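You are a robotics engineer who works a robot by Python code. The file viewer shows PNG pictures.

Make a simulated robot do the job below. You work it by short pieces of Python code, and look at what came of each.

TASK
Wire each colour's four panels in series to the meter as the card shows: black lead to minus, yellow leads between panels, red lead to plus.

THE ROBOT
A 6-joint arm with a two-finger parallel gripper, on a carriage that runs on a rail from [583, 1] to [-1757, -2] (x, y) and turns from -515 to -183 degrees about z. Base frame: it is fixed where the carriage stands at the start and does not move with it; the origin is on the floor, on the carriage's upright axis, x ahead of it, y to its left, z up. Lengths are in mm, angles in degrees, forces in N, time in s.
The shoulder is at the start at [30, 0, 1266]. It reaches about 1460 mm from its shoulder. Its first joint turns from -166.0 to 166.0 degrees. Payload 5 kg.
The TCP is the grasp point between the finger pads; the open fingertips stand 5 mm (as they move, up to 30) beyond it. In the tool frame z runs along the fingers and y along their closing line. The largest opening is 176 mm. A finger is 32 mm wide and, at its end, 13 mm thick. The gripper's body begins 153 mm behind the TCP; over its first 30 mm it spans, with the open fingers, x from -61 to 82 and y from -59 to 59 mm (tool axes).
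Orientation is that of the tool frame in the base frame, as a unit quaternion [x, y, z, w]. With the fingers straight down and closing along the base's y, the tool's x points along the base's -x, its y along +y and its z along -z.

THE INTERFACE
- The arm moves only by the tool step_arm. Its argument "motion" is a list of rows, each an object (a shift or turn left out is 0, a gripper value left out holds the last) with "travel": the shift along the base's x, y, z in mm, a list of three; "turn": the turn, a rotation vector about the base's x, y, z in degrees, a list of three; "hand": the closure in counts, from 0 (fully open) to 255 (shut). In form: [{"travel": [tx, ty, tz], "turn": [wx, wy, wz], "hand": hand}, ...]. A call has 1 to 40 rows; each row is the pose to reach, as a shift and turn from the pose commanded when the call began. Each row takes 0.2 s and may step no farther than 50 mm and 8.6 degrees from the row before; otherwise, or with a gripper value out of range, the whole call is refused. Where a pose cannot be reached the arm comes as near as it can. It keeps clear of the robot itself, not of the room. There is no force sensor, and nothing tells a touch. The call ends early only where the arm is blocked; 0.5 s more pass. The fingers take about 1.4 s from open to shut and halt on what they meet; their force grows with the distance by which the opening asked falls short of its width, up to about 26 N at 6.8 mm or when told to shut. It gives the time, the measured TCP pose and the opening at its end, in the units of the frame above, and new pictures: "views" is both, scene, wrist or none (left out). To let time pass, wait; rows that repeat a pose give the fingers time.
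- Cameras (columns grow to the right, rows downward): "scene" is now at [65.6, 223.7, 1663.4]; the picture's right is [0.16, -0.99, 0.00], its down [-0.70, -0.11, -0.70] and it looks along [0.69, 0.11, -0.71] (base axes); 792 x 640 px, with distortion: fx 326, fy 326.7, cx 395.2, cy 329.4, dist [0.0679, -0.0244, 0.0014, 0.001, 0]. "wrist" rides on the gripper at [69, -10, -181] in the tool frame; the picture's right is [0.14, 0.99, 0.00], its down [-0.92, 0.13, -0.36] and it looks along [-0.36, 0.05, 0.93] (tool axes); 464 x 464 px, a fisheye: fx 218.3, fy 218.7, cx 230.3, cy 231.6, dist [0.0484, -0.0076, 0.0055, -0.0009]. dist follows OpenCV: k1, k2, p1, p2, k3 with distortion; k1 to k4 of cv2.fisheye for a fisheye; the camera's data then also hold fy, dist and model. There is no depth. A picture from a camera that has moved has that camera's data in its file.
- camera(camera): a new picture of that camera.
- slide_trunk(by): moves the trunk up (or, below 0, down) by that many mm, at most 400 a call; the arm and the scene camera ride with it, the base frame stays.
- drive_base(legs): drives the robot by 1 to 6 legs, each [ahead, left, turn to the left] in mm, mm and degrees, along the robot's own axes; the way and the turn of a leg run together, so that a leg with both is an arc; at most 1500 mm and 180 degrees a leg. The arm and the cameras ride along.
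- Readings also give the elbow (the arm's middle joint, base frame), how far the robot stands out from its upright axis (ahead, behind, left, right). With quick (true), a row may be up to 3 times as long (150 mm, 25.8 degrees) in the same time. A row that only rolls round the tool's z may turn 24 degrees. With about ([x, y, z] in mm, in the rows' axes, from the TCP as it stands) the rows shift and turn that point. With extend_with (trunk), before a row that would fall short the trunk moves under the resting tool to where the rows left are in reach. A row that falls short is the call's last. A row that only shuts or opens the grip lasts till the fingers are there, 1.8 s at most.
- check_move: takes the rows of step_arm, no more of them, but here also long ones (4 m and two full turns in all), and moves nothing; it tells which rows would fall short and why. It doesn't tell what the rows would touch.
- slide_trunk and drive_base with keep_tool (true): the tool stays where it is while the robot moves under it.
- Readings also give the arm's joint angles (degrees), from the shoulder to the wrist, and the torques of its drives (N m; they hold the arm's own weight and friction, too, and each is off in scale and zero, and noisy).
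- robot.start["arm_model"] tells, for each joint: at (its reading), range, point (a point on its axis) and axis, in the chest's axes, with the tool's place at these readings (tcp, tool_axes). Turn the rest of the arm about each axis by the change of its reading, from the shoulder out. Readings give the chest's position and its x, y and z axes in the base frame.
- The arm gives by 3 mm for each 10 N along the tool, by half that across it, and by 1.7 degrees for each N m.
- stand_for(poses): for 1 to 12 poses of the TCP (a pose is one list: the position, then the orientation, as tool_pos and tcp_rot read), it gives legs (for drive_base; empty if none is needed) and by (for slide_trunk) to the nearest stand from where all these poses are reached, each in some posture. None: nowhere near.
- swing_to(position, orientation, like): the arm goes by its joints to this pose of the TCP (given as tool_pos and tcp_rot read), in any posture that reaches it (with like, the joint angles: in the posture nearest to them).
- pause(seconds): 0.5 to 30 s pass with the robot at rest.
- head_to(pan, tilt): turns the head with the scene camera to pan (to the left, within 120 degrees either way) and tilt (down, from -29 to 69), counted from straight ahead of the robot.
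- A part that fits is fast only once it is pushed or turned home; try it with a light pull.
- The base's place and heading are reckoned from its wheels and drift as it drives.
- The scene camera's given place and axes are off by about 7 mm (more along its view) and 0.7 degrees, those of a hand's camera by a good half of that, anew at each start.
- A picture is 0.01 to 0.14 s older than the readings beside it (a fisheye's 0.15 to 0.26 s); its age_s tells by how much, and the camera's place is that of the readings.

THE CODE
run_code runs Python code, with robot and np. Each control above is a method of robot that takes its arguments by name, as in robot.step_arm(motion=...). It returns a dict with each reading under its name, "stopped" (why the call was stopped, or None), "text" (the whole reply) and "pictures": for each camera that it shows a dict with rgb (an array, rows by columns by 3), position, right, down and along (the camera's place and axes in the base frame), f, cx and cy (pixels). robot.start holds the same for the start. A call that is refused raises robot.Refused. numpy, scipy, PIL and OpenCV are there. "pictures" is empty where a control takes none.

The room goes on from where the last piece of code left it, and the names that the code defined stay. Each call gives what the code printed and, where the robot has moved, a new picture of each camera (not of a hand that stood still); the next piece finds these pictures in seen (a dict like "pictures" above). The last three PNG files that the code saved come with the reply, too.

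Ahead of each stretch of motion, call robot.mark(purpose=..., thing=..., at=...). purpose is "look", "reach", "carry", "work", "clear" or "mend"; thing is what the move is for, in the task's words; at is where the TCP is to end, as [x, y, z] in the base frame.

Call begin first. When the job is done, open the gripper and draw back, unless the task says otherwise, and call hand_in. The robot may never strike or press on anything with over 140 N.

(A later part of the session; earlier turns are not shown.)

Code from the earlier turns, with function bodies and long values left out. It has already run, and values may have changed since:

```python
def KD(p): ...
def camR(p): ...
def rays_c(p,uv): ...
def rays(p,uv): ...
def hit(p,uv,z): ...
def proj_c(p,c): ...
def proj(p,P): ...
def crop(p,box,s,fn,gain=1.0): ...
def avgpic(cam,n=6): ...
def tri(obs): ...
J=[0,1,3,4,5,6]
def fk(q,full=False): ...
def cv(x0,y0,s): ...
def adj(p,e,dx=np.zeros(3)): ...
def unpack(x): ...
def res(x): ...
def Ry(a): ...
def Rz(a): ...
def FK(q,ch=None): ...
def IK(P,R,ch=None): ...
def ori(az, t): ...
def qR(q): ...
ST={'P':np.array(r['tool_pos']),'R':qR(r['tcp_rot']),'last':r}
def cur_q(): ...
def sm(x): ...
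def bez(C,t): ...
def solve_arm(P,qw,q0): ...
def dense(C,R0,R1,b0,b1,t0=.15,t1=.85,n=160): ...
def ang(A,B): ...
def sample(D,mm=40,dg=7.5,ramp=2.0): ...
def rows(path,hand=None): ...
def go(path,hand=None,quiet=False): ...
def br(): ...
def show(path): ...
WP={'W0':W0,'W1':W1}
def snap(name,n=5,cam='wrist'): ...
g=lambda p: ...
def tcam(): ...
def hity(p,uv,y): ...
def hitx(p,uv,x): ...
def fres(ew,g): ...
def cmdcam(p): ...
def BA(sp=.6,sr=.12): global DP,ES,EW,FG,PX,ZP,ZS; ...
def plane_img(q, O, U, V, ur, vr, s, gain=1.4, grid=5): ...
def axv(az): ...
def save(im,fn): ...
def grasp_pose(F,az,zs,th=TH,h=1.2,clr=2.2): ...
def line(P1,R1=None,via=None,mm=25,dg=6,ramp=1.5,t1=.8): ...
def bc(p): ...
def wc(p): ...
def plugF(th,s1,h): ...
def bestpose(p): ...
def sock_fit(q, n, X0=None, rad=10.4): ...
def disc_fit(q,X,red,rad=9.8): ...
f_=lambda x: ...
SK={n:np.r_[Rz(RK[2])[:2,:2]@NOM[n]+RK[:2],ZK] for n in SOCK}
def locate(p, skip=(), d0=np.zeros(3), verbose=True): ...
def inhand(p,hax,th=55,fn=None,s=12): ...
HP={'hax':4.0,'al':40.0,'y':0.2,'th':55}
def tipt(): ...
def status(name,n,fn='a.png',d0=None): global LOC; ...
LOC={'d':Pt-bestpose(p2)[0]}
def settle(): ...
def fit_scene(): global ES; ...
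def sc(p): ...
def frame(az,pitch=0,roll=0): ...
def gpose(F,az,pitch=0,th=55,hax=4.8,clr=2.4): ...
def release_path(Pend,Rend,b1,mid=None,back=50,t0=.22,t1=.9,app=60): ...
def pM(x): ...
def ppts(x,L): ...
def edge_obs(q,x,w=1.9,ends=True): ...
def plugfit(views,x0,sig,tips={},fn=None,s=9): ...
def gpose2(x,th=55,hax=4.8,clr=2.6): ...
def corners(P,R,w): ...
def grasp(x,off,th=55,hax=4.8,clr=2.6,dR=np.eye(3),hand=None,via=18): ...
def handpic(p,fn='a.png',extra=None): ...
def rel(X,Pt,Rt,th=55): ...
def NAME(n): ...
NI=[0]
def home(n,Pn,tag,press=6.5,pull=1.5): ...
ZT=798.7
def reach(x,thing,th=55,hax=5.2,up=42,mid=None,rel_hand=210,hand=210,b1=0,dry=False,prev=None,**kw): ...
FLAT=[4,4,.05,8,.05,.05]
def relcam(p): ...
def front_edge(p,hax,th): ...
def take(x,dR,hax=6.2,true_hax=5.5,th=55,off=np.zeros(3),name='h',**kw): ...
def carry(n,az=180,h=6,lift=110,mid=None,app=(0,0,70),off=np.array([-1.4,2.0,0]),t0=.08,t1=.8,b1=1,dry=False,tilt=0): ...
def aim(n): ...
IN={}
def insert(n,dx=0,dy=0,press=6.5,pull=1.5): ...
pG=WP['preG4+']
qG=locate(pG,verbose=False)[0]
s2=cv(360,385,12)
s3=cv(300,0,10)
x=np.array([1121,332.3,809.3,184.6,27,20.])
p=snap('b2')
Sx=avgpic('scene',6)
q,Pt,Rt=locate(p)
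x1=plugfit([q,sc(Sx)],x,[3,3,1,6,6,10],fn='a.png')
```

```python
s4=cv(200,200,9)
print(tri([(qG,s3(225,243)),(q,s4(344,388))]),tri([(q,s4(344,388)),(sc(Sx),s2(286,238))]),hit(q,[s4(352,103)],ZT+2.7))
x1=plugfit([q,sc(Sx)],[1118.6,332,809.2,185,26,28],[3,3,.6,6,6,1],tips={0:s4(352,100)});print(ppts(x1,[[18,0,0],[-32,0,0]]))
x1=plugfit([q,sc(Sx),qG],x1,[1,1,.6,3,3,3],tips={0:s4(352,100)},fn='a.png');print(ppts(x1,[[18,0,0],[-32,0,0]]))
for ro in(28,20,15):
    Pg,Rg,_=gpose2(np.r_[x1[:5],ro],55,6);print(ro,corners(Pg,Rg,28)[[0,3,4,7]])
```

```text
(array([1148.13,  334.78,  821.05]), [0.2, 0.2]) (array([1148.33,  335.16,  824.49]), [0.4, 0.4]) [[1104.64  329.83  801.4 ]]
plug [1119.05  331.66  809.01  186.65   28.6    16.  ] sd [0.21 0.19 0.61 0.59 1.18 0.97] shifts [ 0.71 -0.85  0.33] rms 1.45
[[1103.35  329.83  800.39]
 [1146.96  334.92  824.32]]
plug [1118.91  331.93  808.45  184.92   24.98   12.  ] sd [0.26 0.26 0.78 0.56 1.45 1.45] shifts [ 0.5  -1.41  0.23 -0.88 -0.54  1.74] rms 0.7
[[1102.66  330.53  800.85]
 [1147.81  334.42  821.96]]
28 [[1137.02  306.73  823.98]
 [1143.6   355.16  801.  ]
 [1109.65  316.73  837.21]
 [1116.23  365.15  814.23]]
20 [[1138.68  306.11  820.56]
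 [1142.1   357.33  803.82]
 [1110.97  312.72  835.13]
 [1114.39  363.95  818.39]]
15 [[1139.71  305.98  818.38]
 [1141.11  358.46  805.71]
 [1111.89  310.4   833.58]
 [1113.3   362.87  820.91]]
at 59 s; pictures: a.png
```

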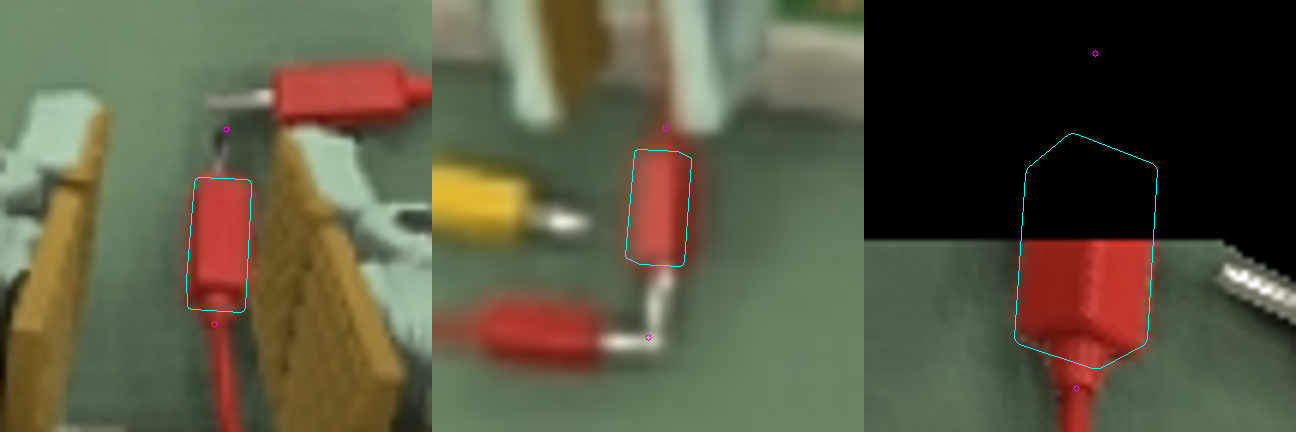

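```python
def take(x,dR,hax=6.2,true_hax=5.5,th=55,off=np.zeros(3),name='h',**kw):
    grasp(x,off,th=th,hax=hax,dR=dR,**kw);settle();p=snap(name);es=front_edge(p,true_hax,th)
    HP.update(hax=true_hax,al=float(np.mean(es))+18.4,y=-0.3);print('edges',np.array(es),HP,'tq',np.array(ST['last']['joint torques'])[J]);handpic(p);return p
xg=np.array([1119.4,331.7,808.9,186,26,23.])
p=take(xg,Rt@ST['R'].T,hax=6.5,true_hax=5.8,off=Pt-ST['P'],name='h4');q,Pt,Rt=locate(p);print(rel(ppts(xg,[[18,0,0]])[0],Pt,Rt),rel(xg[:3],Pt,Rt))
Sx=avgpic('scene',6);crop(Sx,(360,385,410,435),10,'b.png',1.3)
```

```text
lowest finger corner 802.6992625333484 q [-31.68  61.94  93.62   1.08  57.97  40.29]
t 60.9 pos [1139.3, 341.8, 842.6] err [-0.63  0.23 -0.7 ] rot [-0.15  0.18  0.15] w 12.0 q [-31.6  62.2  93.3   1.   58.3  40.4] chest [562.1, 0.0, 1266.1]
edges [21.14 21.86] {'hax': 5.8, 'al': 39.90360074043255, 'y': -0.3, 'th': 55} tq [  1.06 -69.56  -8.6   -0.07   1.75   0.32]
used {'B1+': ([-0.0, -0.0], np.float64(10.8)), 'BM-': ([0.1, -0.0], np.float64(10.9)), 'GM-': ([-0.1, 0.1], np.float64(10.8)), 'G1-': ([0.0, -0.0], np.float64(10.8)), 'G2-': ([0.0, -0.0], np.float64(11.0)), 'G2+': ([-0.0, -0.0], np.float64(10.8))} 
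 tool-read [0.75 2.05 1.03] tool-cmd [0.81 2.26 0.27] rot-cmd [-0.11  0.18  0.23]
[37.93  6.69 -0.4 ] [19.93  6.75 -0.48]
at 61 s; pictures: scene, wrist, a.png, b.png
```

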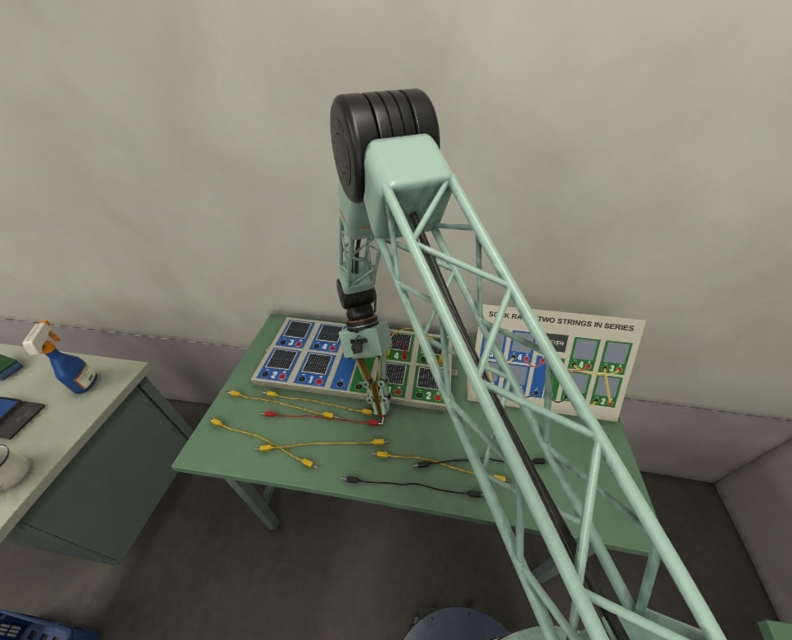

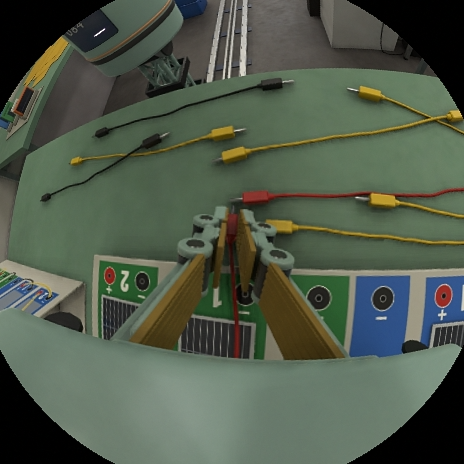

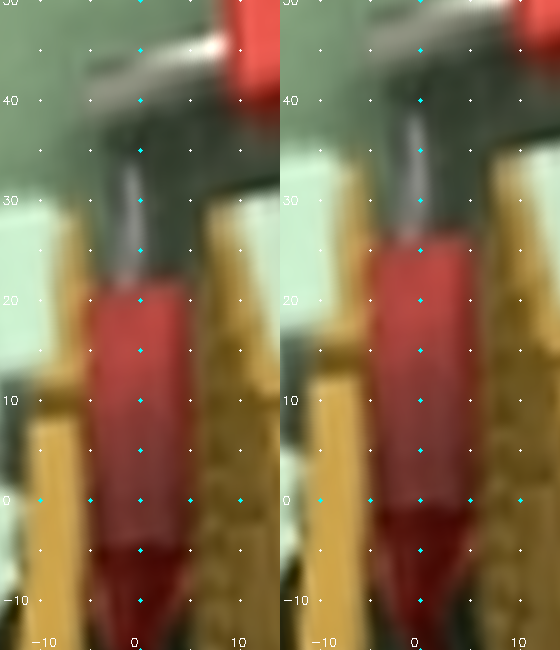

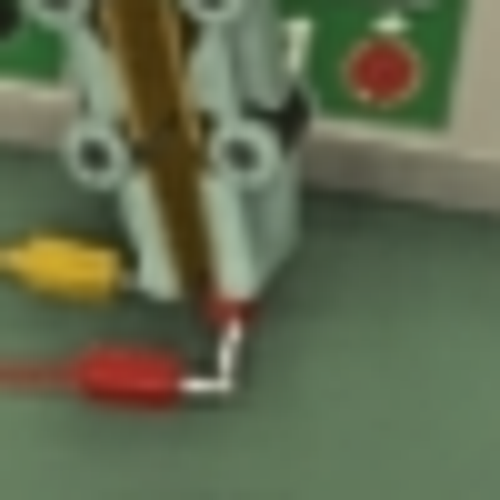

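```python
HP.update(hax=5.5,al=40.1,y=-0.4)
p=carry('GM+',mid=[[1230,410,965]],app=(-25,0,55),lift=110,off=np.array([-1.2,1.8,1.0]));Sx=avgpic('scene',4);crop(Sx,(320,300,450,440),5,'b.png',1.3);aim('GM+')
```

```text
15 rows; q min [-39.49  43.79  94.     1.04 -27.74 -14.34] max [-27.92  61.24 121.48  51.7   59.45  40.46]
every row is in reach
t 64.9 pos [1312.3, 421.2, 890.2] err [0.19 0.44 0.2 ] rot [-0.11  0.09 -0.03] w 12.0 q [-38.6  53.3 116.4  50.8 -27.5 -14.4] chest [562.2, 0.0, 1266.1]
preGM+ tip-socket [ 0.25 -0.82  5.56] tool-cmd [-1.05  0.96  0.51] read-cmd [-0.01  0.44  0.3 ] rot [-0.03 -0.11  0.1 ] w 12.0 tq [  1.16 -63.16  -6.67  -0.43  -1.85   0.44]
socket seen off by [ 0.11 -0.23  0.  ] 10.8 0.39
at 65 s; pictures: scene, wrist, a.png, b.png
```

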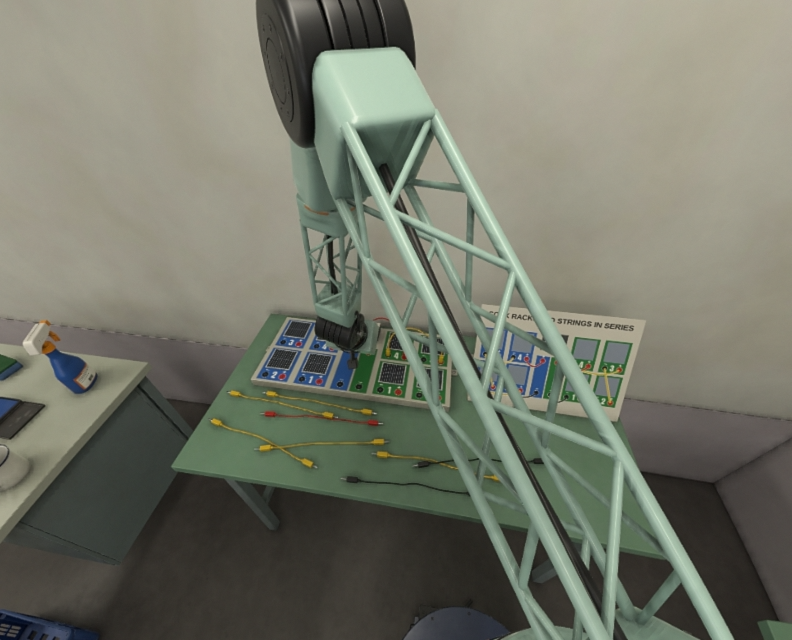

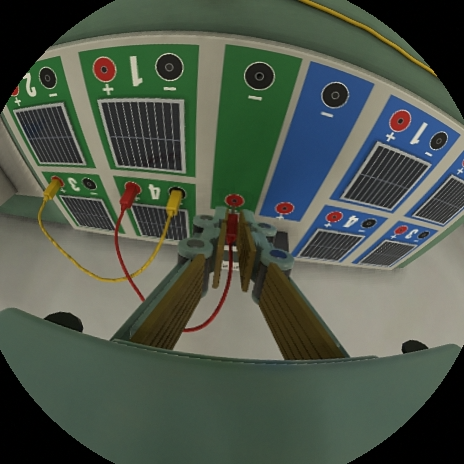

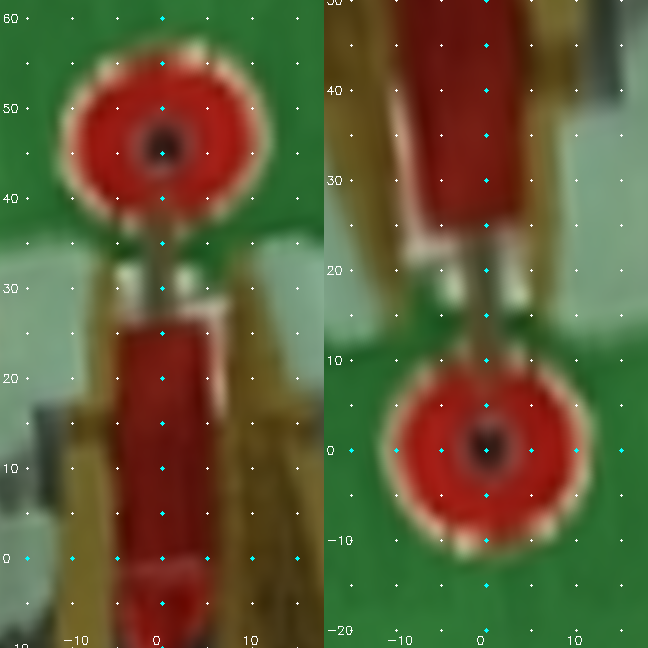

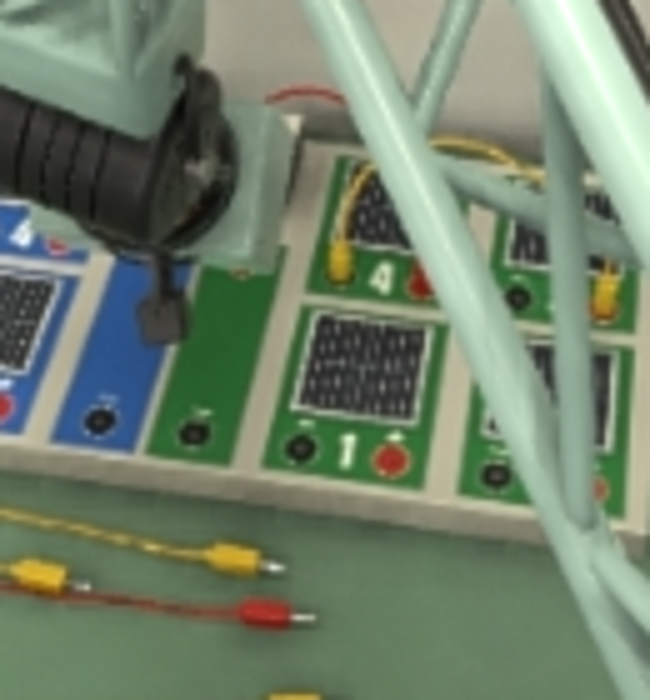

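```python
HP['y']=-0.3
insert('GM+',*aim('GM+'))
```

```text
socket seen off by [ 0.11 -0.23  0.  ] 10.8 0.39
GM+_3_a tip-socket [ 0.71 -0.32 -4.98] tool-cmd [-0.8   0.97 -0.13] read-cmd [ 1.73 -1.15  0.76] rot [-0.1  -0.47  0.04] w 12.0 tq [ -0.46 -63.52  -4.22  -0.11  -0.84   0.49]
GM+_3_b tip-socket [  1.08  -0.21 -18.  ] tool-cmd [-1.11  1.12  5.94] read-cmd [-0.07  0.35  4.96] rot [-0.11 -1.17 -0.01] w 12.0 tq [ -0.42 -52.51  -1.75  -0.2    1.77   0.51]
GM+_3_c tip-socket [  0.82  -0.36 -17.83] tool-cmd [-0.37  1.03 -0.84] read-cmd [ 0.23 -0.05 -2.04] rot [-0.19 -0.14 -0.  ] w 12.0 tq [ -0.7  -67.93  -8.5    1.38  -1.83  -0.4 ]
HOLDS 17.997983449709295 17.83399453493132
at 70 s; pictures: scene, wrist, a.png
```

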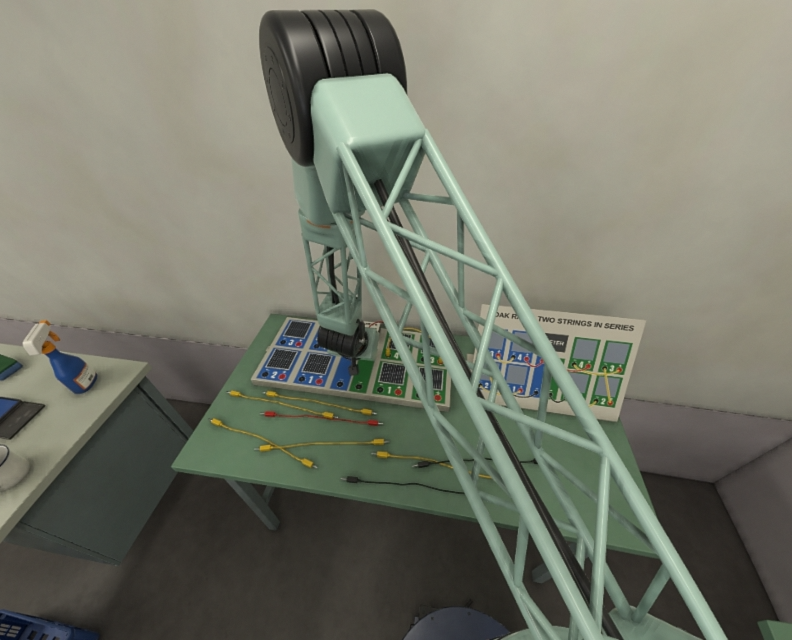

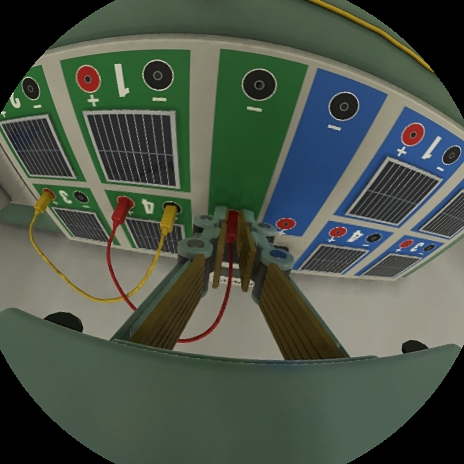

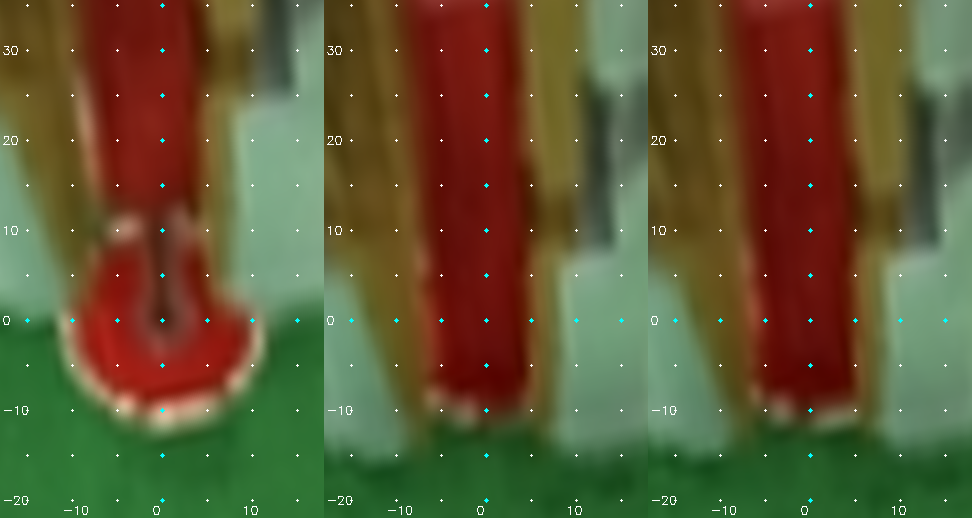

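```python
T=tcam();pp=WP['b2'];T['rgb']=pp['rgb']
save(plane_img(T,np.array([19,0,0.]),np.array([0,1.,0]),np.array([0,0,1.]),(-60,60),(-100,40),5,grid=10)[0],'a.png')
qh=locate(WP['h4'],verbose=False)[0]
x=plugfit([qh],[1130,371,805.2,-93,0,0],FLAT)
save(plane_img(qh,np.array([1100,500,804.]),np.array([0,-1.,0]),np.array([1.,0,0]),(-150,190),(-40,90),4,grid=10)[0],'b.png')
```

```text
plug [1127.99  368.4   805.2   -90.7    -0.     -0.01] sd [0.15 0.24 0.05 0.76 0.05 0.05] shifts [] rms 1.07
at 70 s; pictures: a.png, b.png
```

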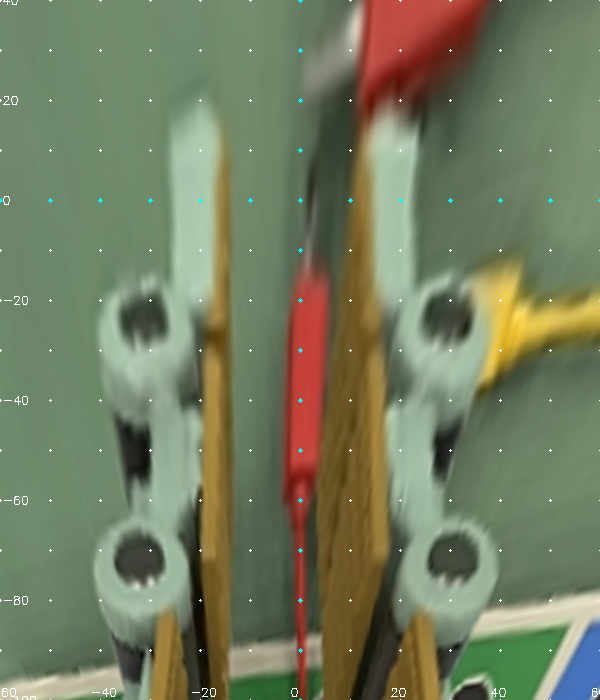

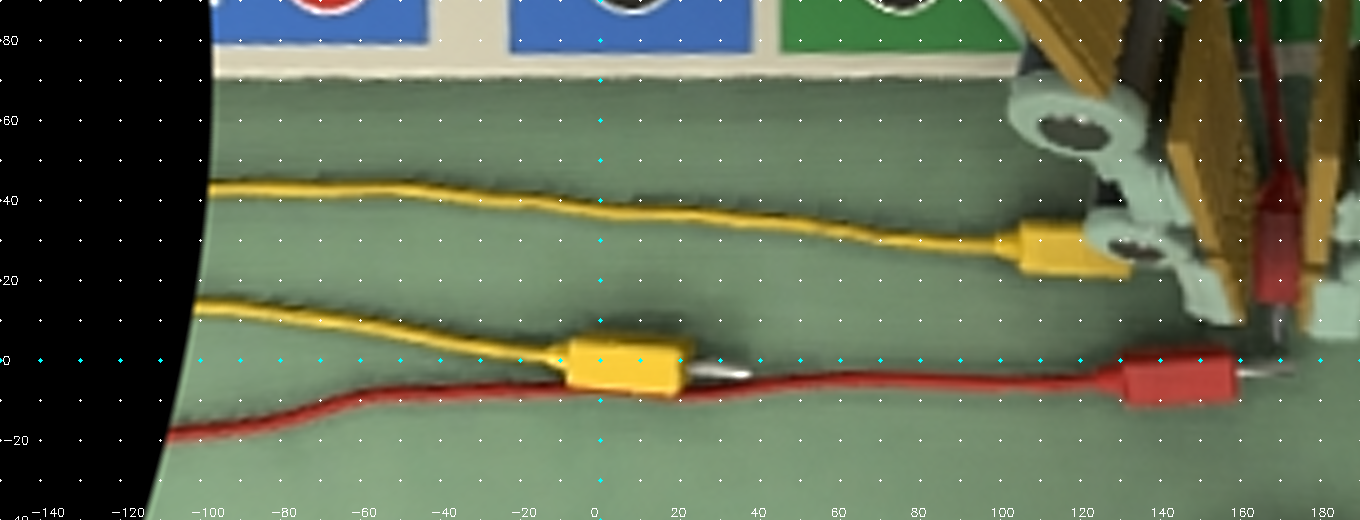

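```python
x=np.array([1128,368.4,ZT+6,-89,0,0.])
reach(x,"yellow lead, first plug",prev="red plug in green meter plus",rel_hand=214,hand=219,mid=[[1170,410,955]],up=45,app=45)
p=snap('c2');q,dR=relcam(p);xr=plugfit([q],x,FLAT,fn='a.png');q2,Pt,Rt=locate(p);xw=plugfit([q2],[1128,368.4,805.2,-91,0,0],FLAT)
```

```text
22 rows; q min [-52.1   45.31  87.14 -32.13 -28.78 -16.78] max [-32.22  67.58 121.27  49.61  76.04 -11.4 ] Pg [1127.37  404.75  829.81]
every row is in reach
t 75.5 pos [1126.9, 405.7, 873.3] err [-0.47  0.95 -1.51] rot [-0.16  0.02  0.27] w 25.1 q [-52.1  67.8  86.8 -32.3  76.  -16.3] chest [562.9, 0.2, 1266.3]
plug [1127.55  365.72  804.7   -92.57   -0.     -0.  ] sd [0.17 0.22 0.05 0.56 0.05 0.05] shifts [] rms 0.41
used {'BM+': ([-0.0, -0.0], np.float64(10.8)), 'GM+': ([0.0, 0.0], np.float64(10.9)), 'G4-': ([-0.1, 0.2], np.float64(11.1)), 'GM-': ([-0.0, -0.2], np.float64(11.0)), 'G1-': ([0.1, 0.1], np.float64(11.0)), 'G4+': ([0.1, -0.1], np.float64(10.7)), 'G1+': ([-0.0, -0.0], np.float64(10.8)), 'G2-': ([-0.0, 0.1], np.float64(11.1))} 
 tool-read [0.18 1.16 1.64] tool-cmd [0.14 2.33 0.62] rot-cmd [0.06 0.02 0.15]
plug [1127.72  368.21  805.2   -92.63   -0.     -0.  ] sd [0.17 0.22 0.05 0.56 0.05 0.05] shifts [] rms 0.39
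at 76 s; pictures: scene, wrist, a.png
```

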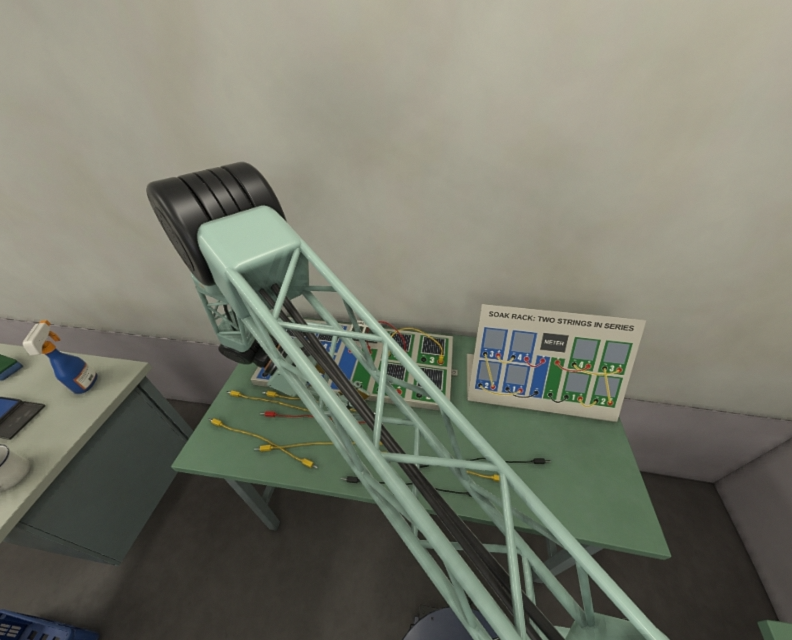

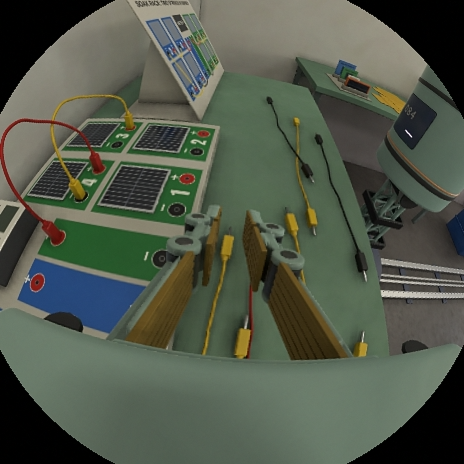

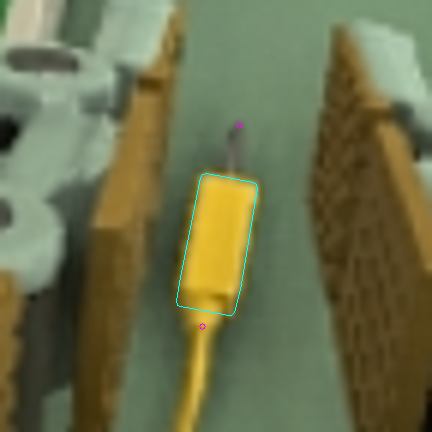

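```python
p=take(np.r_[1128.3,365.7,xr[2],-90.5,0,0],dR,hax=6.4,true_hax=5.6,name='h5')
if 11.3<p['w']<12.9:
    q2,Pt,Rt=locate(p);print(rel(xw[:3],Pt,Rt));handpic(p,'c.png')
    p=carry('B4-',mid=[[1230,500,965]],app=(-20,-10,55),lift=110,off=np.array([-1.2,1.5,.6]));Sx=avgpic('scene',4);crop(Sx,(220,330,340,440),6,'b.png',1.3);aim('B4-')
```

```text
lowest finger corner 798.2982244864933 q [-51.55  71.34  84.65 -31.53  74.84 -15.05]
t 78.1 pos [1129.3, 400.9, 828.6] err [ 0.68 -1.15 -0.01] rot [-0.29  0.11  0.23] w 12.2 q [-51.5  71.5  84.4 -31.7  75.1 -15.2] chest [562.8, -0.1, 1266.2]
edges [20.46 20.29] {'hax': 5.6, 'al': 38.77414178848247, 'y': -0.3, 'th': 55} tq [  1.67 -70.39  -7.03  -0.63   1.7    0.53]
used {'GM+': ([-0.2, 0.0], np.float64(10.8)), 'G4-': ([-0.1, 0.1], np.float64(10.9)), 'BM-': ([0.0, -0.2], np.float64(10.8)), 'GM-': ([-0.0, -0.0], np.float64(10.9)), 'G1-': ([0.0, 0.0], np.float64(11.0)), 'G4+': ([0.1, -0.0], np.float64(10.8)), 'G3-': ([-0.2, 0.1], np.float64(10.9)), 'G1+': ([0.1, 0.0], np.float64(10.7)), 'G2-': ([0.1, -0.0], np.float64(10.9))} 
 tool-read [-0.24  2.1   1.38] tool-cmd [0.78 1.53 1.31] rot-cmd [-0.1   0.09  0.24]
[19.97  5.59  1.39]
23 rows; q min [-51.5   46.73  85.04 -31.37 -25.72 -44.02] max [-33.7   70.54 112.24  87.53  76.01 -15.16]
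every row is in reach
t 83.7 pos [1312.4, 604.2, 888.4] err [ 0.57  0.24 -0.67] rot [-0.21  0.09  0.29] w 12.2 q [-48.9  57.7  98.7  87.6 -25.6 -44.5] chest [562.8, -0.1, 1266.3]
preB4- tip-socket [0.39 0.2  5.01] tool-cmd [-0.95  1.67 -0.45] read-cmd [ 0.77  0.54 -0.87] rot [-0.13 -0.15  0.36] w 12.2 tq [  0.41 -70.68 -11.45  -0.81  -1.31   0.5 ]
socket seen off by [-0.22 -0.27  0.  ] 10.9 0.29
at 84 s; pictures: scene, wrist, c.png, a.png, b.png
```

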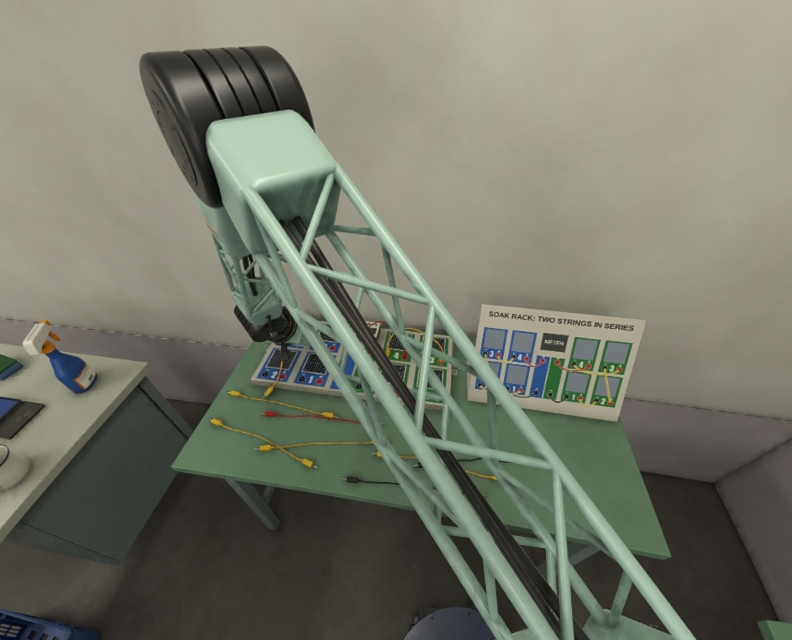

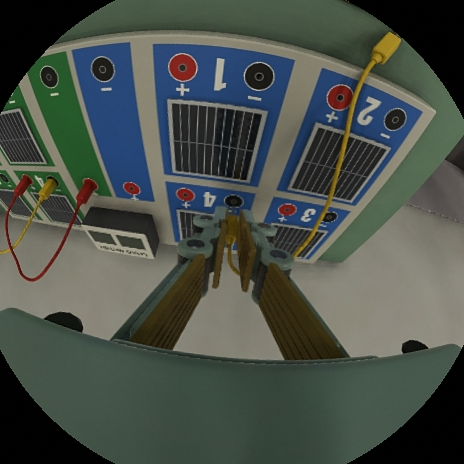

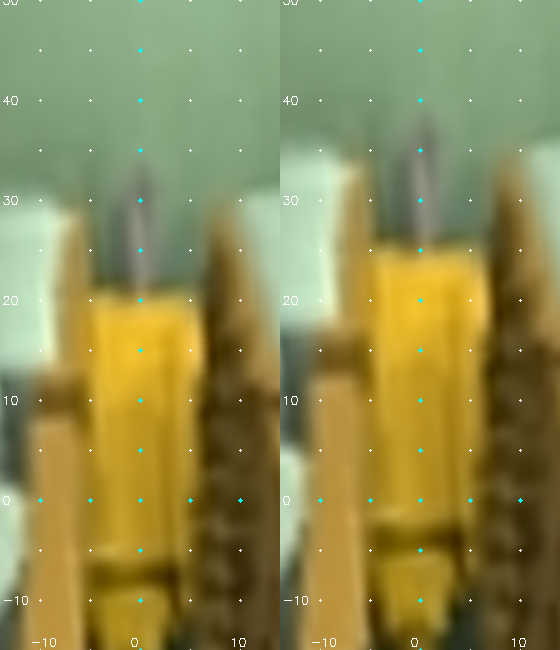

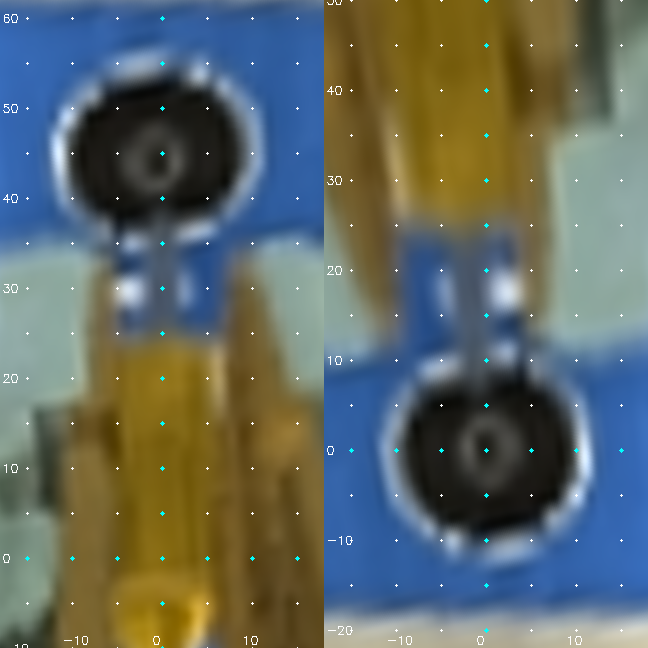

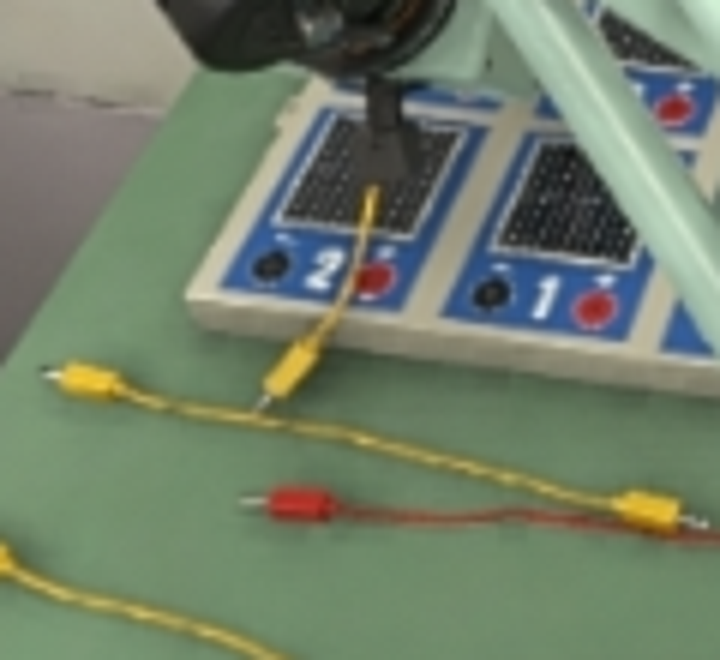

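```python
HP.update(y=0.1,al=38.6)
ok=insert('B4-',*aim('B4-'))
Sx=avgpic('scene',6);crop(Sx,(245,365,295,415),12,'b.png',1.3);pG=WP['B4-_4_c'] if ok else None
if ok:crop(pG,(355,15,425,85),9,'c.png',1.4)
```

```text
socket seen off by [-0.22 -0.27  0.  ] 10.9 0.29
B4-_4_a tip-socket [-0.58 -0.35 -3.64] tool-cmd [-1.35  1.56  0.39] read-cmd [0.87 1.1  0.51] rot [-0.11 -0.19  0.38] w 12.2 tq [  0.64 -70.14 -11.07  -0.71  -1.41   0.43]
B4-_4_b tip-socket [  0.39   0.01 -17.98] tool-cmd [-1.09  1.91  5.12] read-cmd [0.77 1.3  5.41] rot [-0.12 -0.94  0.41] w 12.2 tq [ -0.11 -59.64  -4.89   0.29   0.94   0.48]
B4-_4_c tip-socket [  0.12  -0.11 -17.87] tool-cmd [-0.69  1.86 -1.88] read-cmd [ 0.97  1.1  -1.71] rot [-0.17 -0.23  0.38] w 12.2 tq [  0.51 -67.47  -3.61  -4.76  -1.35   3.59]
HOLDS 17.980008618665693 17.86685822545212
at 88 s; pictures: scene, wrist, a.png, b.png, c.png
```

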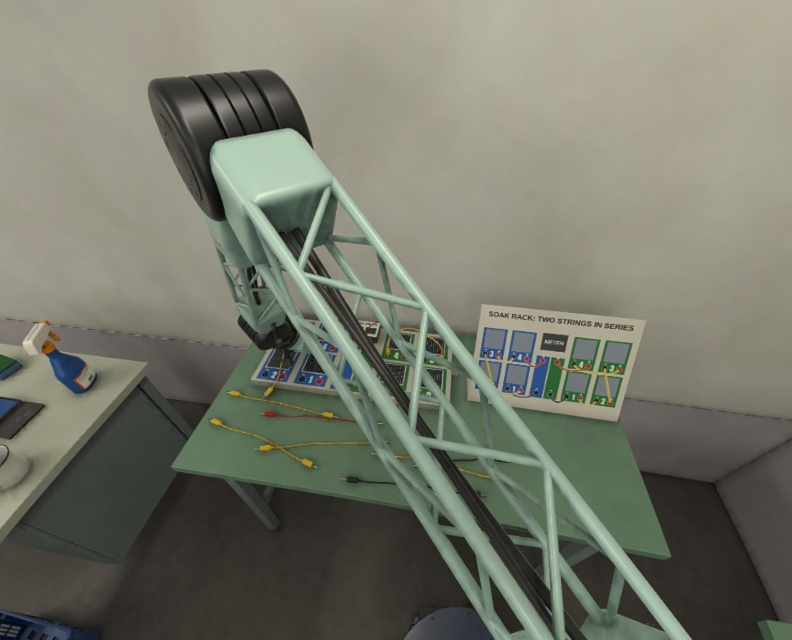

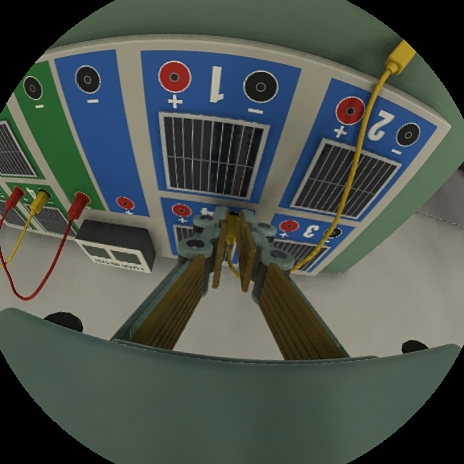

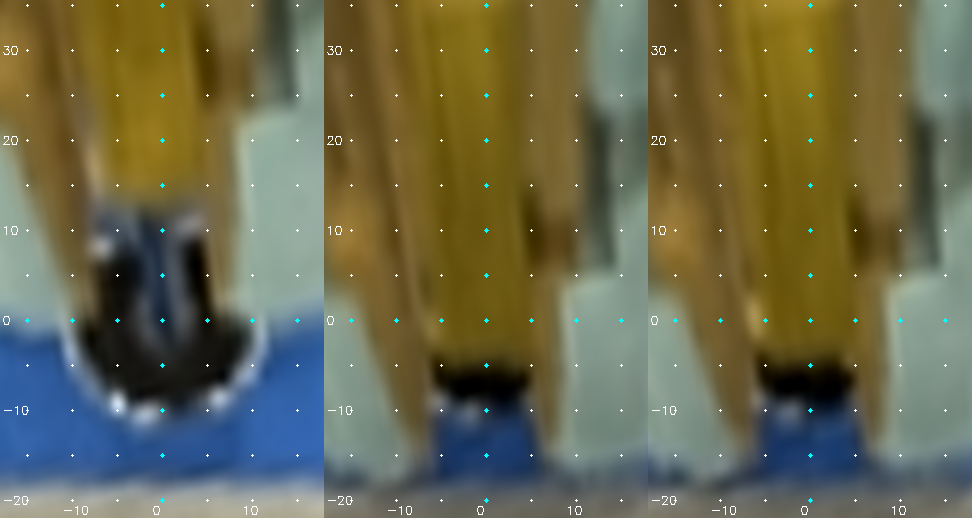

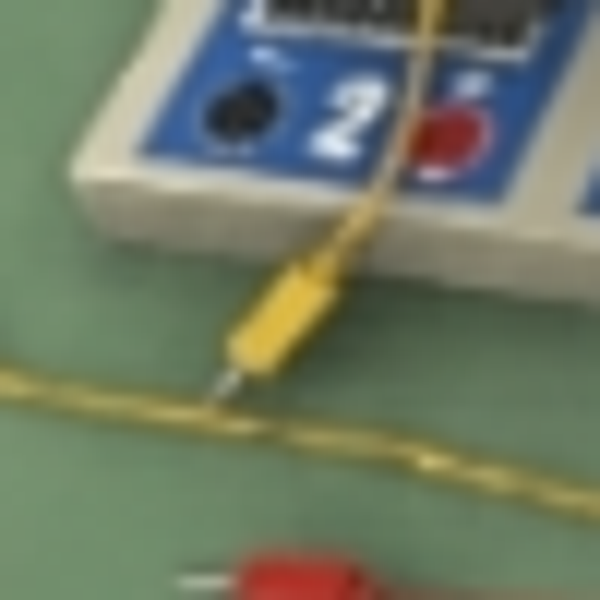

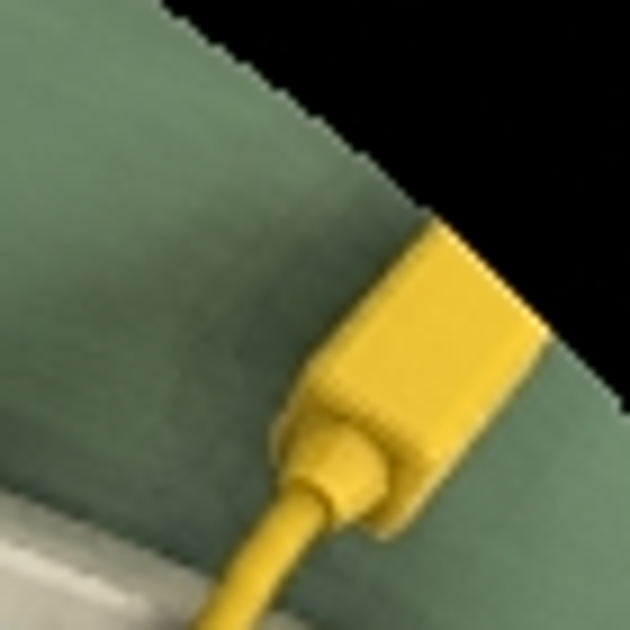

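```python
qG=LOC['q'];s2=cv(245,365,12);s3=cv(355,15,9)
E_=tri([(qG,s3(312,500)),(sc(Sx),s2(334,258))]);tp=hit(sc(Sx),[s2(212,405)],ZT+2.7)[0];print(E_,tp);d=tp-E_[0];L=np.linalg.norm(d);d/=L
x=np.r_[tp-d*17.3,np.degrees(np.arctan2(d[1],d[0])),-np.degrees(np.arcsin(d[2])),-25];print(L,x)
x1=plugfit([qG,sc(Sx)],x,[3,3,1,6,6,10],tips={1:s2(212,405)},fn='a.png');print(ppts(x1,[[18,0,0],[-32,0,0]]))
```

```text
(array([1158.05,  684.46,  825.  ]), [0.4, 0.4]) [1125.51  708.07  801.4 ]
46.61835447503348 [1137.58  699.31  810.16  144.05   30.41  -25.  ]
plug [1137.31  700.26  810.26  139.07   35.14  -43.36] sd [0.83 0.57 0.91 2.53 2.35 1.53] shifts [0.59 0.11 0.39] rms 0.47
[[1126.19  709.9   799.9 ]
 [1157.08  683.12  828.68]]
at 88 s; pictures: a.png
```

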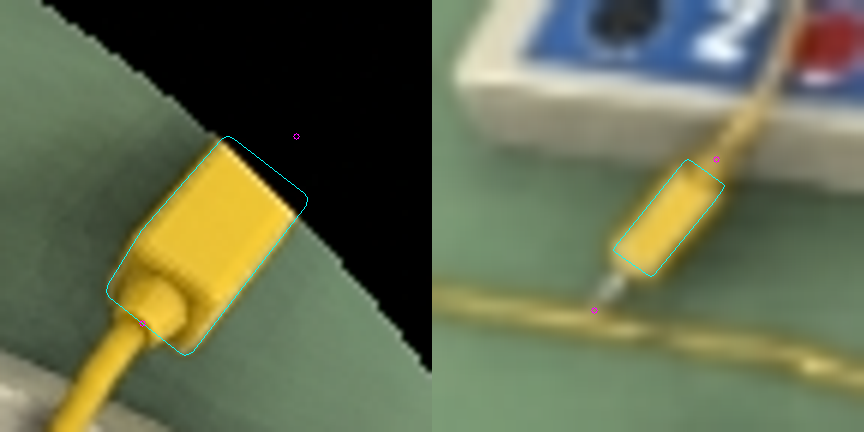

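```python
x=np.array([1137.4,699.8,810.2,142,31,-30.])
reach(x,"yellow lead, second plug",hax=6,prev="yellow plug in blue panel 4 minus",rel_hand=214,hand=214,mid=[[1200,620,950]],app=45)
p=snap('b3');Sx=avgpic('scene',6);q,Pt,Rt=locate(p)
crop(p,(195,200,265,280),9,'b.png',1.4)
x1=plugfit([q,qG],x,[3,3,1,6,6,10],fn='a.png');print(ppts(x1,[[18,0,0],[-32,0,0]]))
```

```text
12 rows; q min [-50.19  49.44  99.38  69.95 -26.17 -41.33] max [-39.71  58.44 107.12  86.18  31.77  -7.61] Pg [1145.92  677.71  846.97]
every row is in reach
t 91.9 pos [1146.5, 677.6, 888.3] err [ 0.58 -0.11 -0.67] rot [ 0.05 -0.31  0.12] w 28.0 q [-40.   56.8  99.8  71.7  31.5  -8.9] chest [562.9, 0.1, 1266.3]
used {'B1+': ([0.0, -0.0], np.float64(10.7))} 
 tool-read [-0.05  0.15 -0.04] tool-cmd [ 0.53  0.43 -0.74] rot-cmd [ 0.09 -0.28  0.09]
plug [1140.74  698.76  810.33  131.     41.5   -47.87] sd [0.6  0.46 0.91 2.61 1.95 1.85] shifts [ 0.88 -0.8  -0.2 ] rms 1.23
[[1131.9   708.94  798.41]
 [1156.46  680.67  831.54]]
at 92 s; pictures: scene, wrist, b.png, a.png
```

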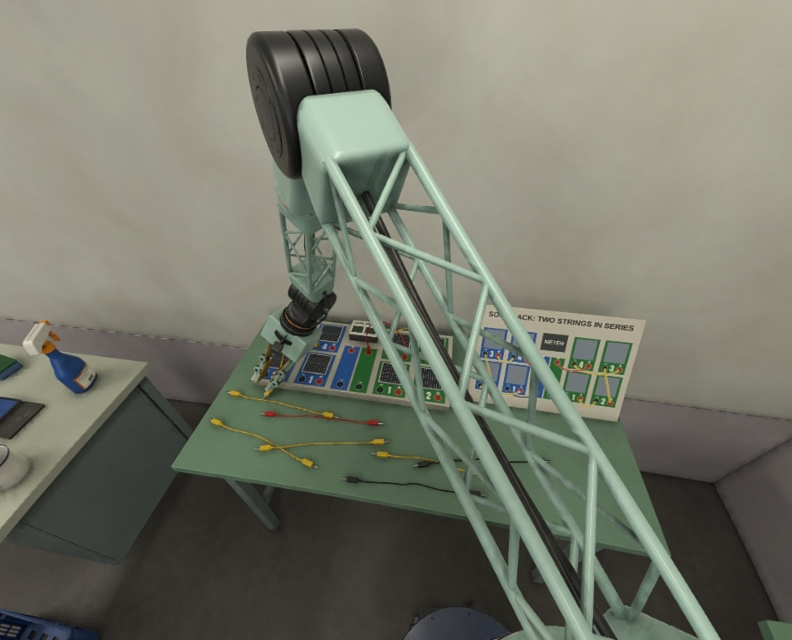

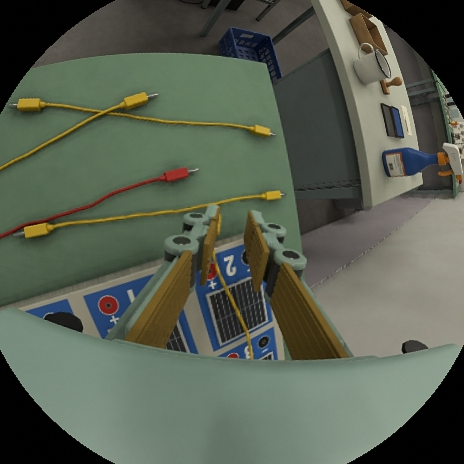

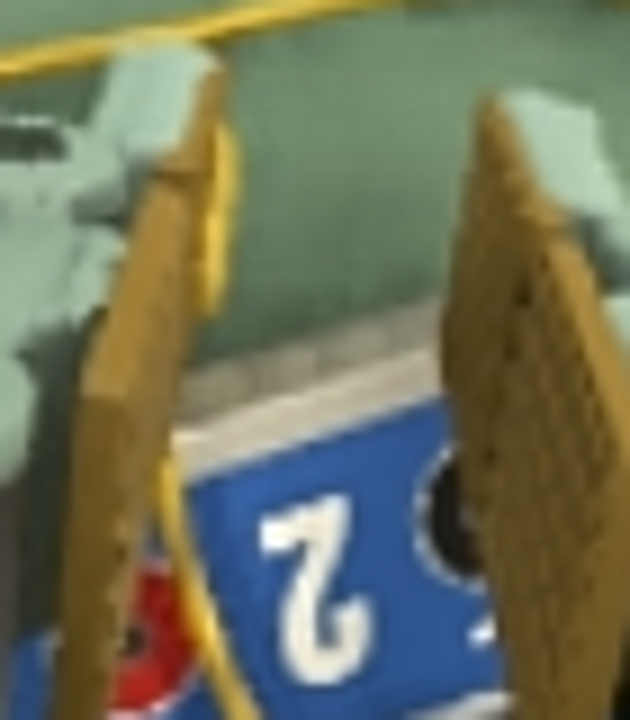

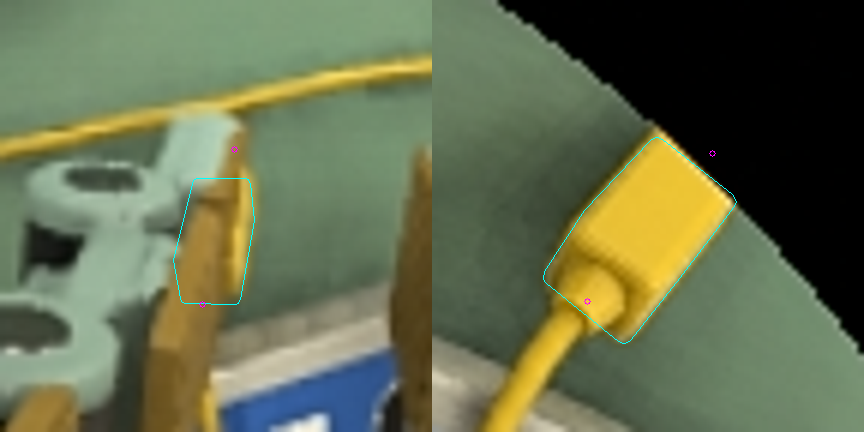

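```python
def upv(R):
    y=R[:,1];v=np.array([0,0,1.])-y*y[2];return v/np.linalg.norm(v)
def reach(x,thing,th=55,hax=5.2,up=40,mid=None,rel_hand=214,hand=214,b1=0,dry=False,prev=None,**kw):
    Pg,Rg,s1=gpose2(np.array(x,float),th,hax);Pp=Pg+upv(Rg)*up
    path=release_path(Pp,Rg,b1,mid=mid,**kw);Q=np.array([e[2] for e in path])
    print(len(path),'rows; q min',Q.min(0),'max',Q.max(0),'Pg',Pg);ck=robot.check_move(motion=rows(path))['text'];print(ck)
    if dry or 'every row' not in ck:
        for e in path:print('tips',e[0]+e[1]@[0,0,30],'z',e[1][:,2],'body',e[0]+e[1]@[0,0,-190])
        return None
    robot.mark(purpose="clear",thing=prev or "plug in its socket",at=[float(v) for v in ST['P']])
    go([(ST['P'],ST['R'])],hand=rel_hand,quiet=True)
    robot.mark(purpose="reach",thing=thing,at=[float(v) for v in Pg])
    go(path,hand=[rel_hand]*3+[hand]*(len(path)-3));settle();return path
def grasp(x,off,th=55,hax=4.8,clr=2.6,dR=np.eye(3),hand=None,via=15):
    Pg,Rg,s1=gpose2(x,th,hax,clr);print('lowest finger corner',corners(Pg,Rg,ST['last']['grip_width'])[:,2].min())
    HP.update(hax=hax,al=s1+18,y=0.1,th=th)
    Pc=Pg-off;path=line(Pc,dR.T@Rg,via=[Pc+upv(Rg)*via],mm=18);path=path+[path[-1]]
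    return go(path,hand=[hand]*(len(path)-1)+[255])
Pg,Rg,_=gpose2(x,55,6);go(line(Pg+upv(Rg)*24,mm=14,ramp=1));settle()
p=snap('b4');Sx=avgpic('scene',6);q,Pt,Rt=locate(p)
crop(p,(195,200,265,280),9,'b.png',1.4)
x1=plugfit([q,qG],x,[3,3,1,6,6,10],fn='a.png');print(ppts(x1,[[18,0,0],[-32,0,0]]))
```

```text
t 93.3 pos [1142.8, 668.8, 868.5] err [ 0.64  0.66 -0.16] rot [ 0.16 -0.32  0.1 ] w 28.0 q [-39.6  57.9 100.8  75.   31.1 -13.2] chest [562.9, 0.0, 1266.2]
used {'B2+': ([0.0, 0.0], np.float64(10.8)), 'B1+': ([-0.0, -0.0], np.float64(10.8))} 
 tool-read [-0.38 -0.4   1.4 ] tool-cmd [0.21 0.5  1.7 ] rot-cmd [ 0.15 -0.29 -0.01]
plug [1133.35  700.67  809.87  160.97    7.78  -23.08] sd [0.34 0.55 1.04 1.79 2.89 1.12] shifts [ 0.54 -1.74  2.05] rms 0.97
[[1116.49  706.49  807.43]
 [1163.32  690.33  814.2 ]]
at 94 s; pictures: scene, wrist, b.png, a.png
```

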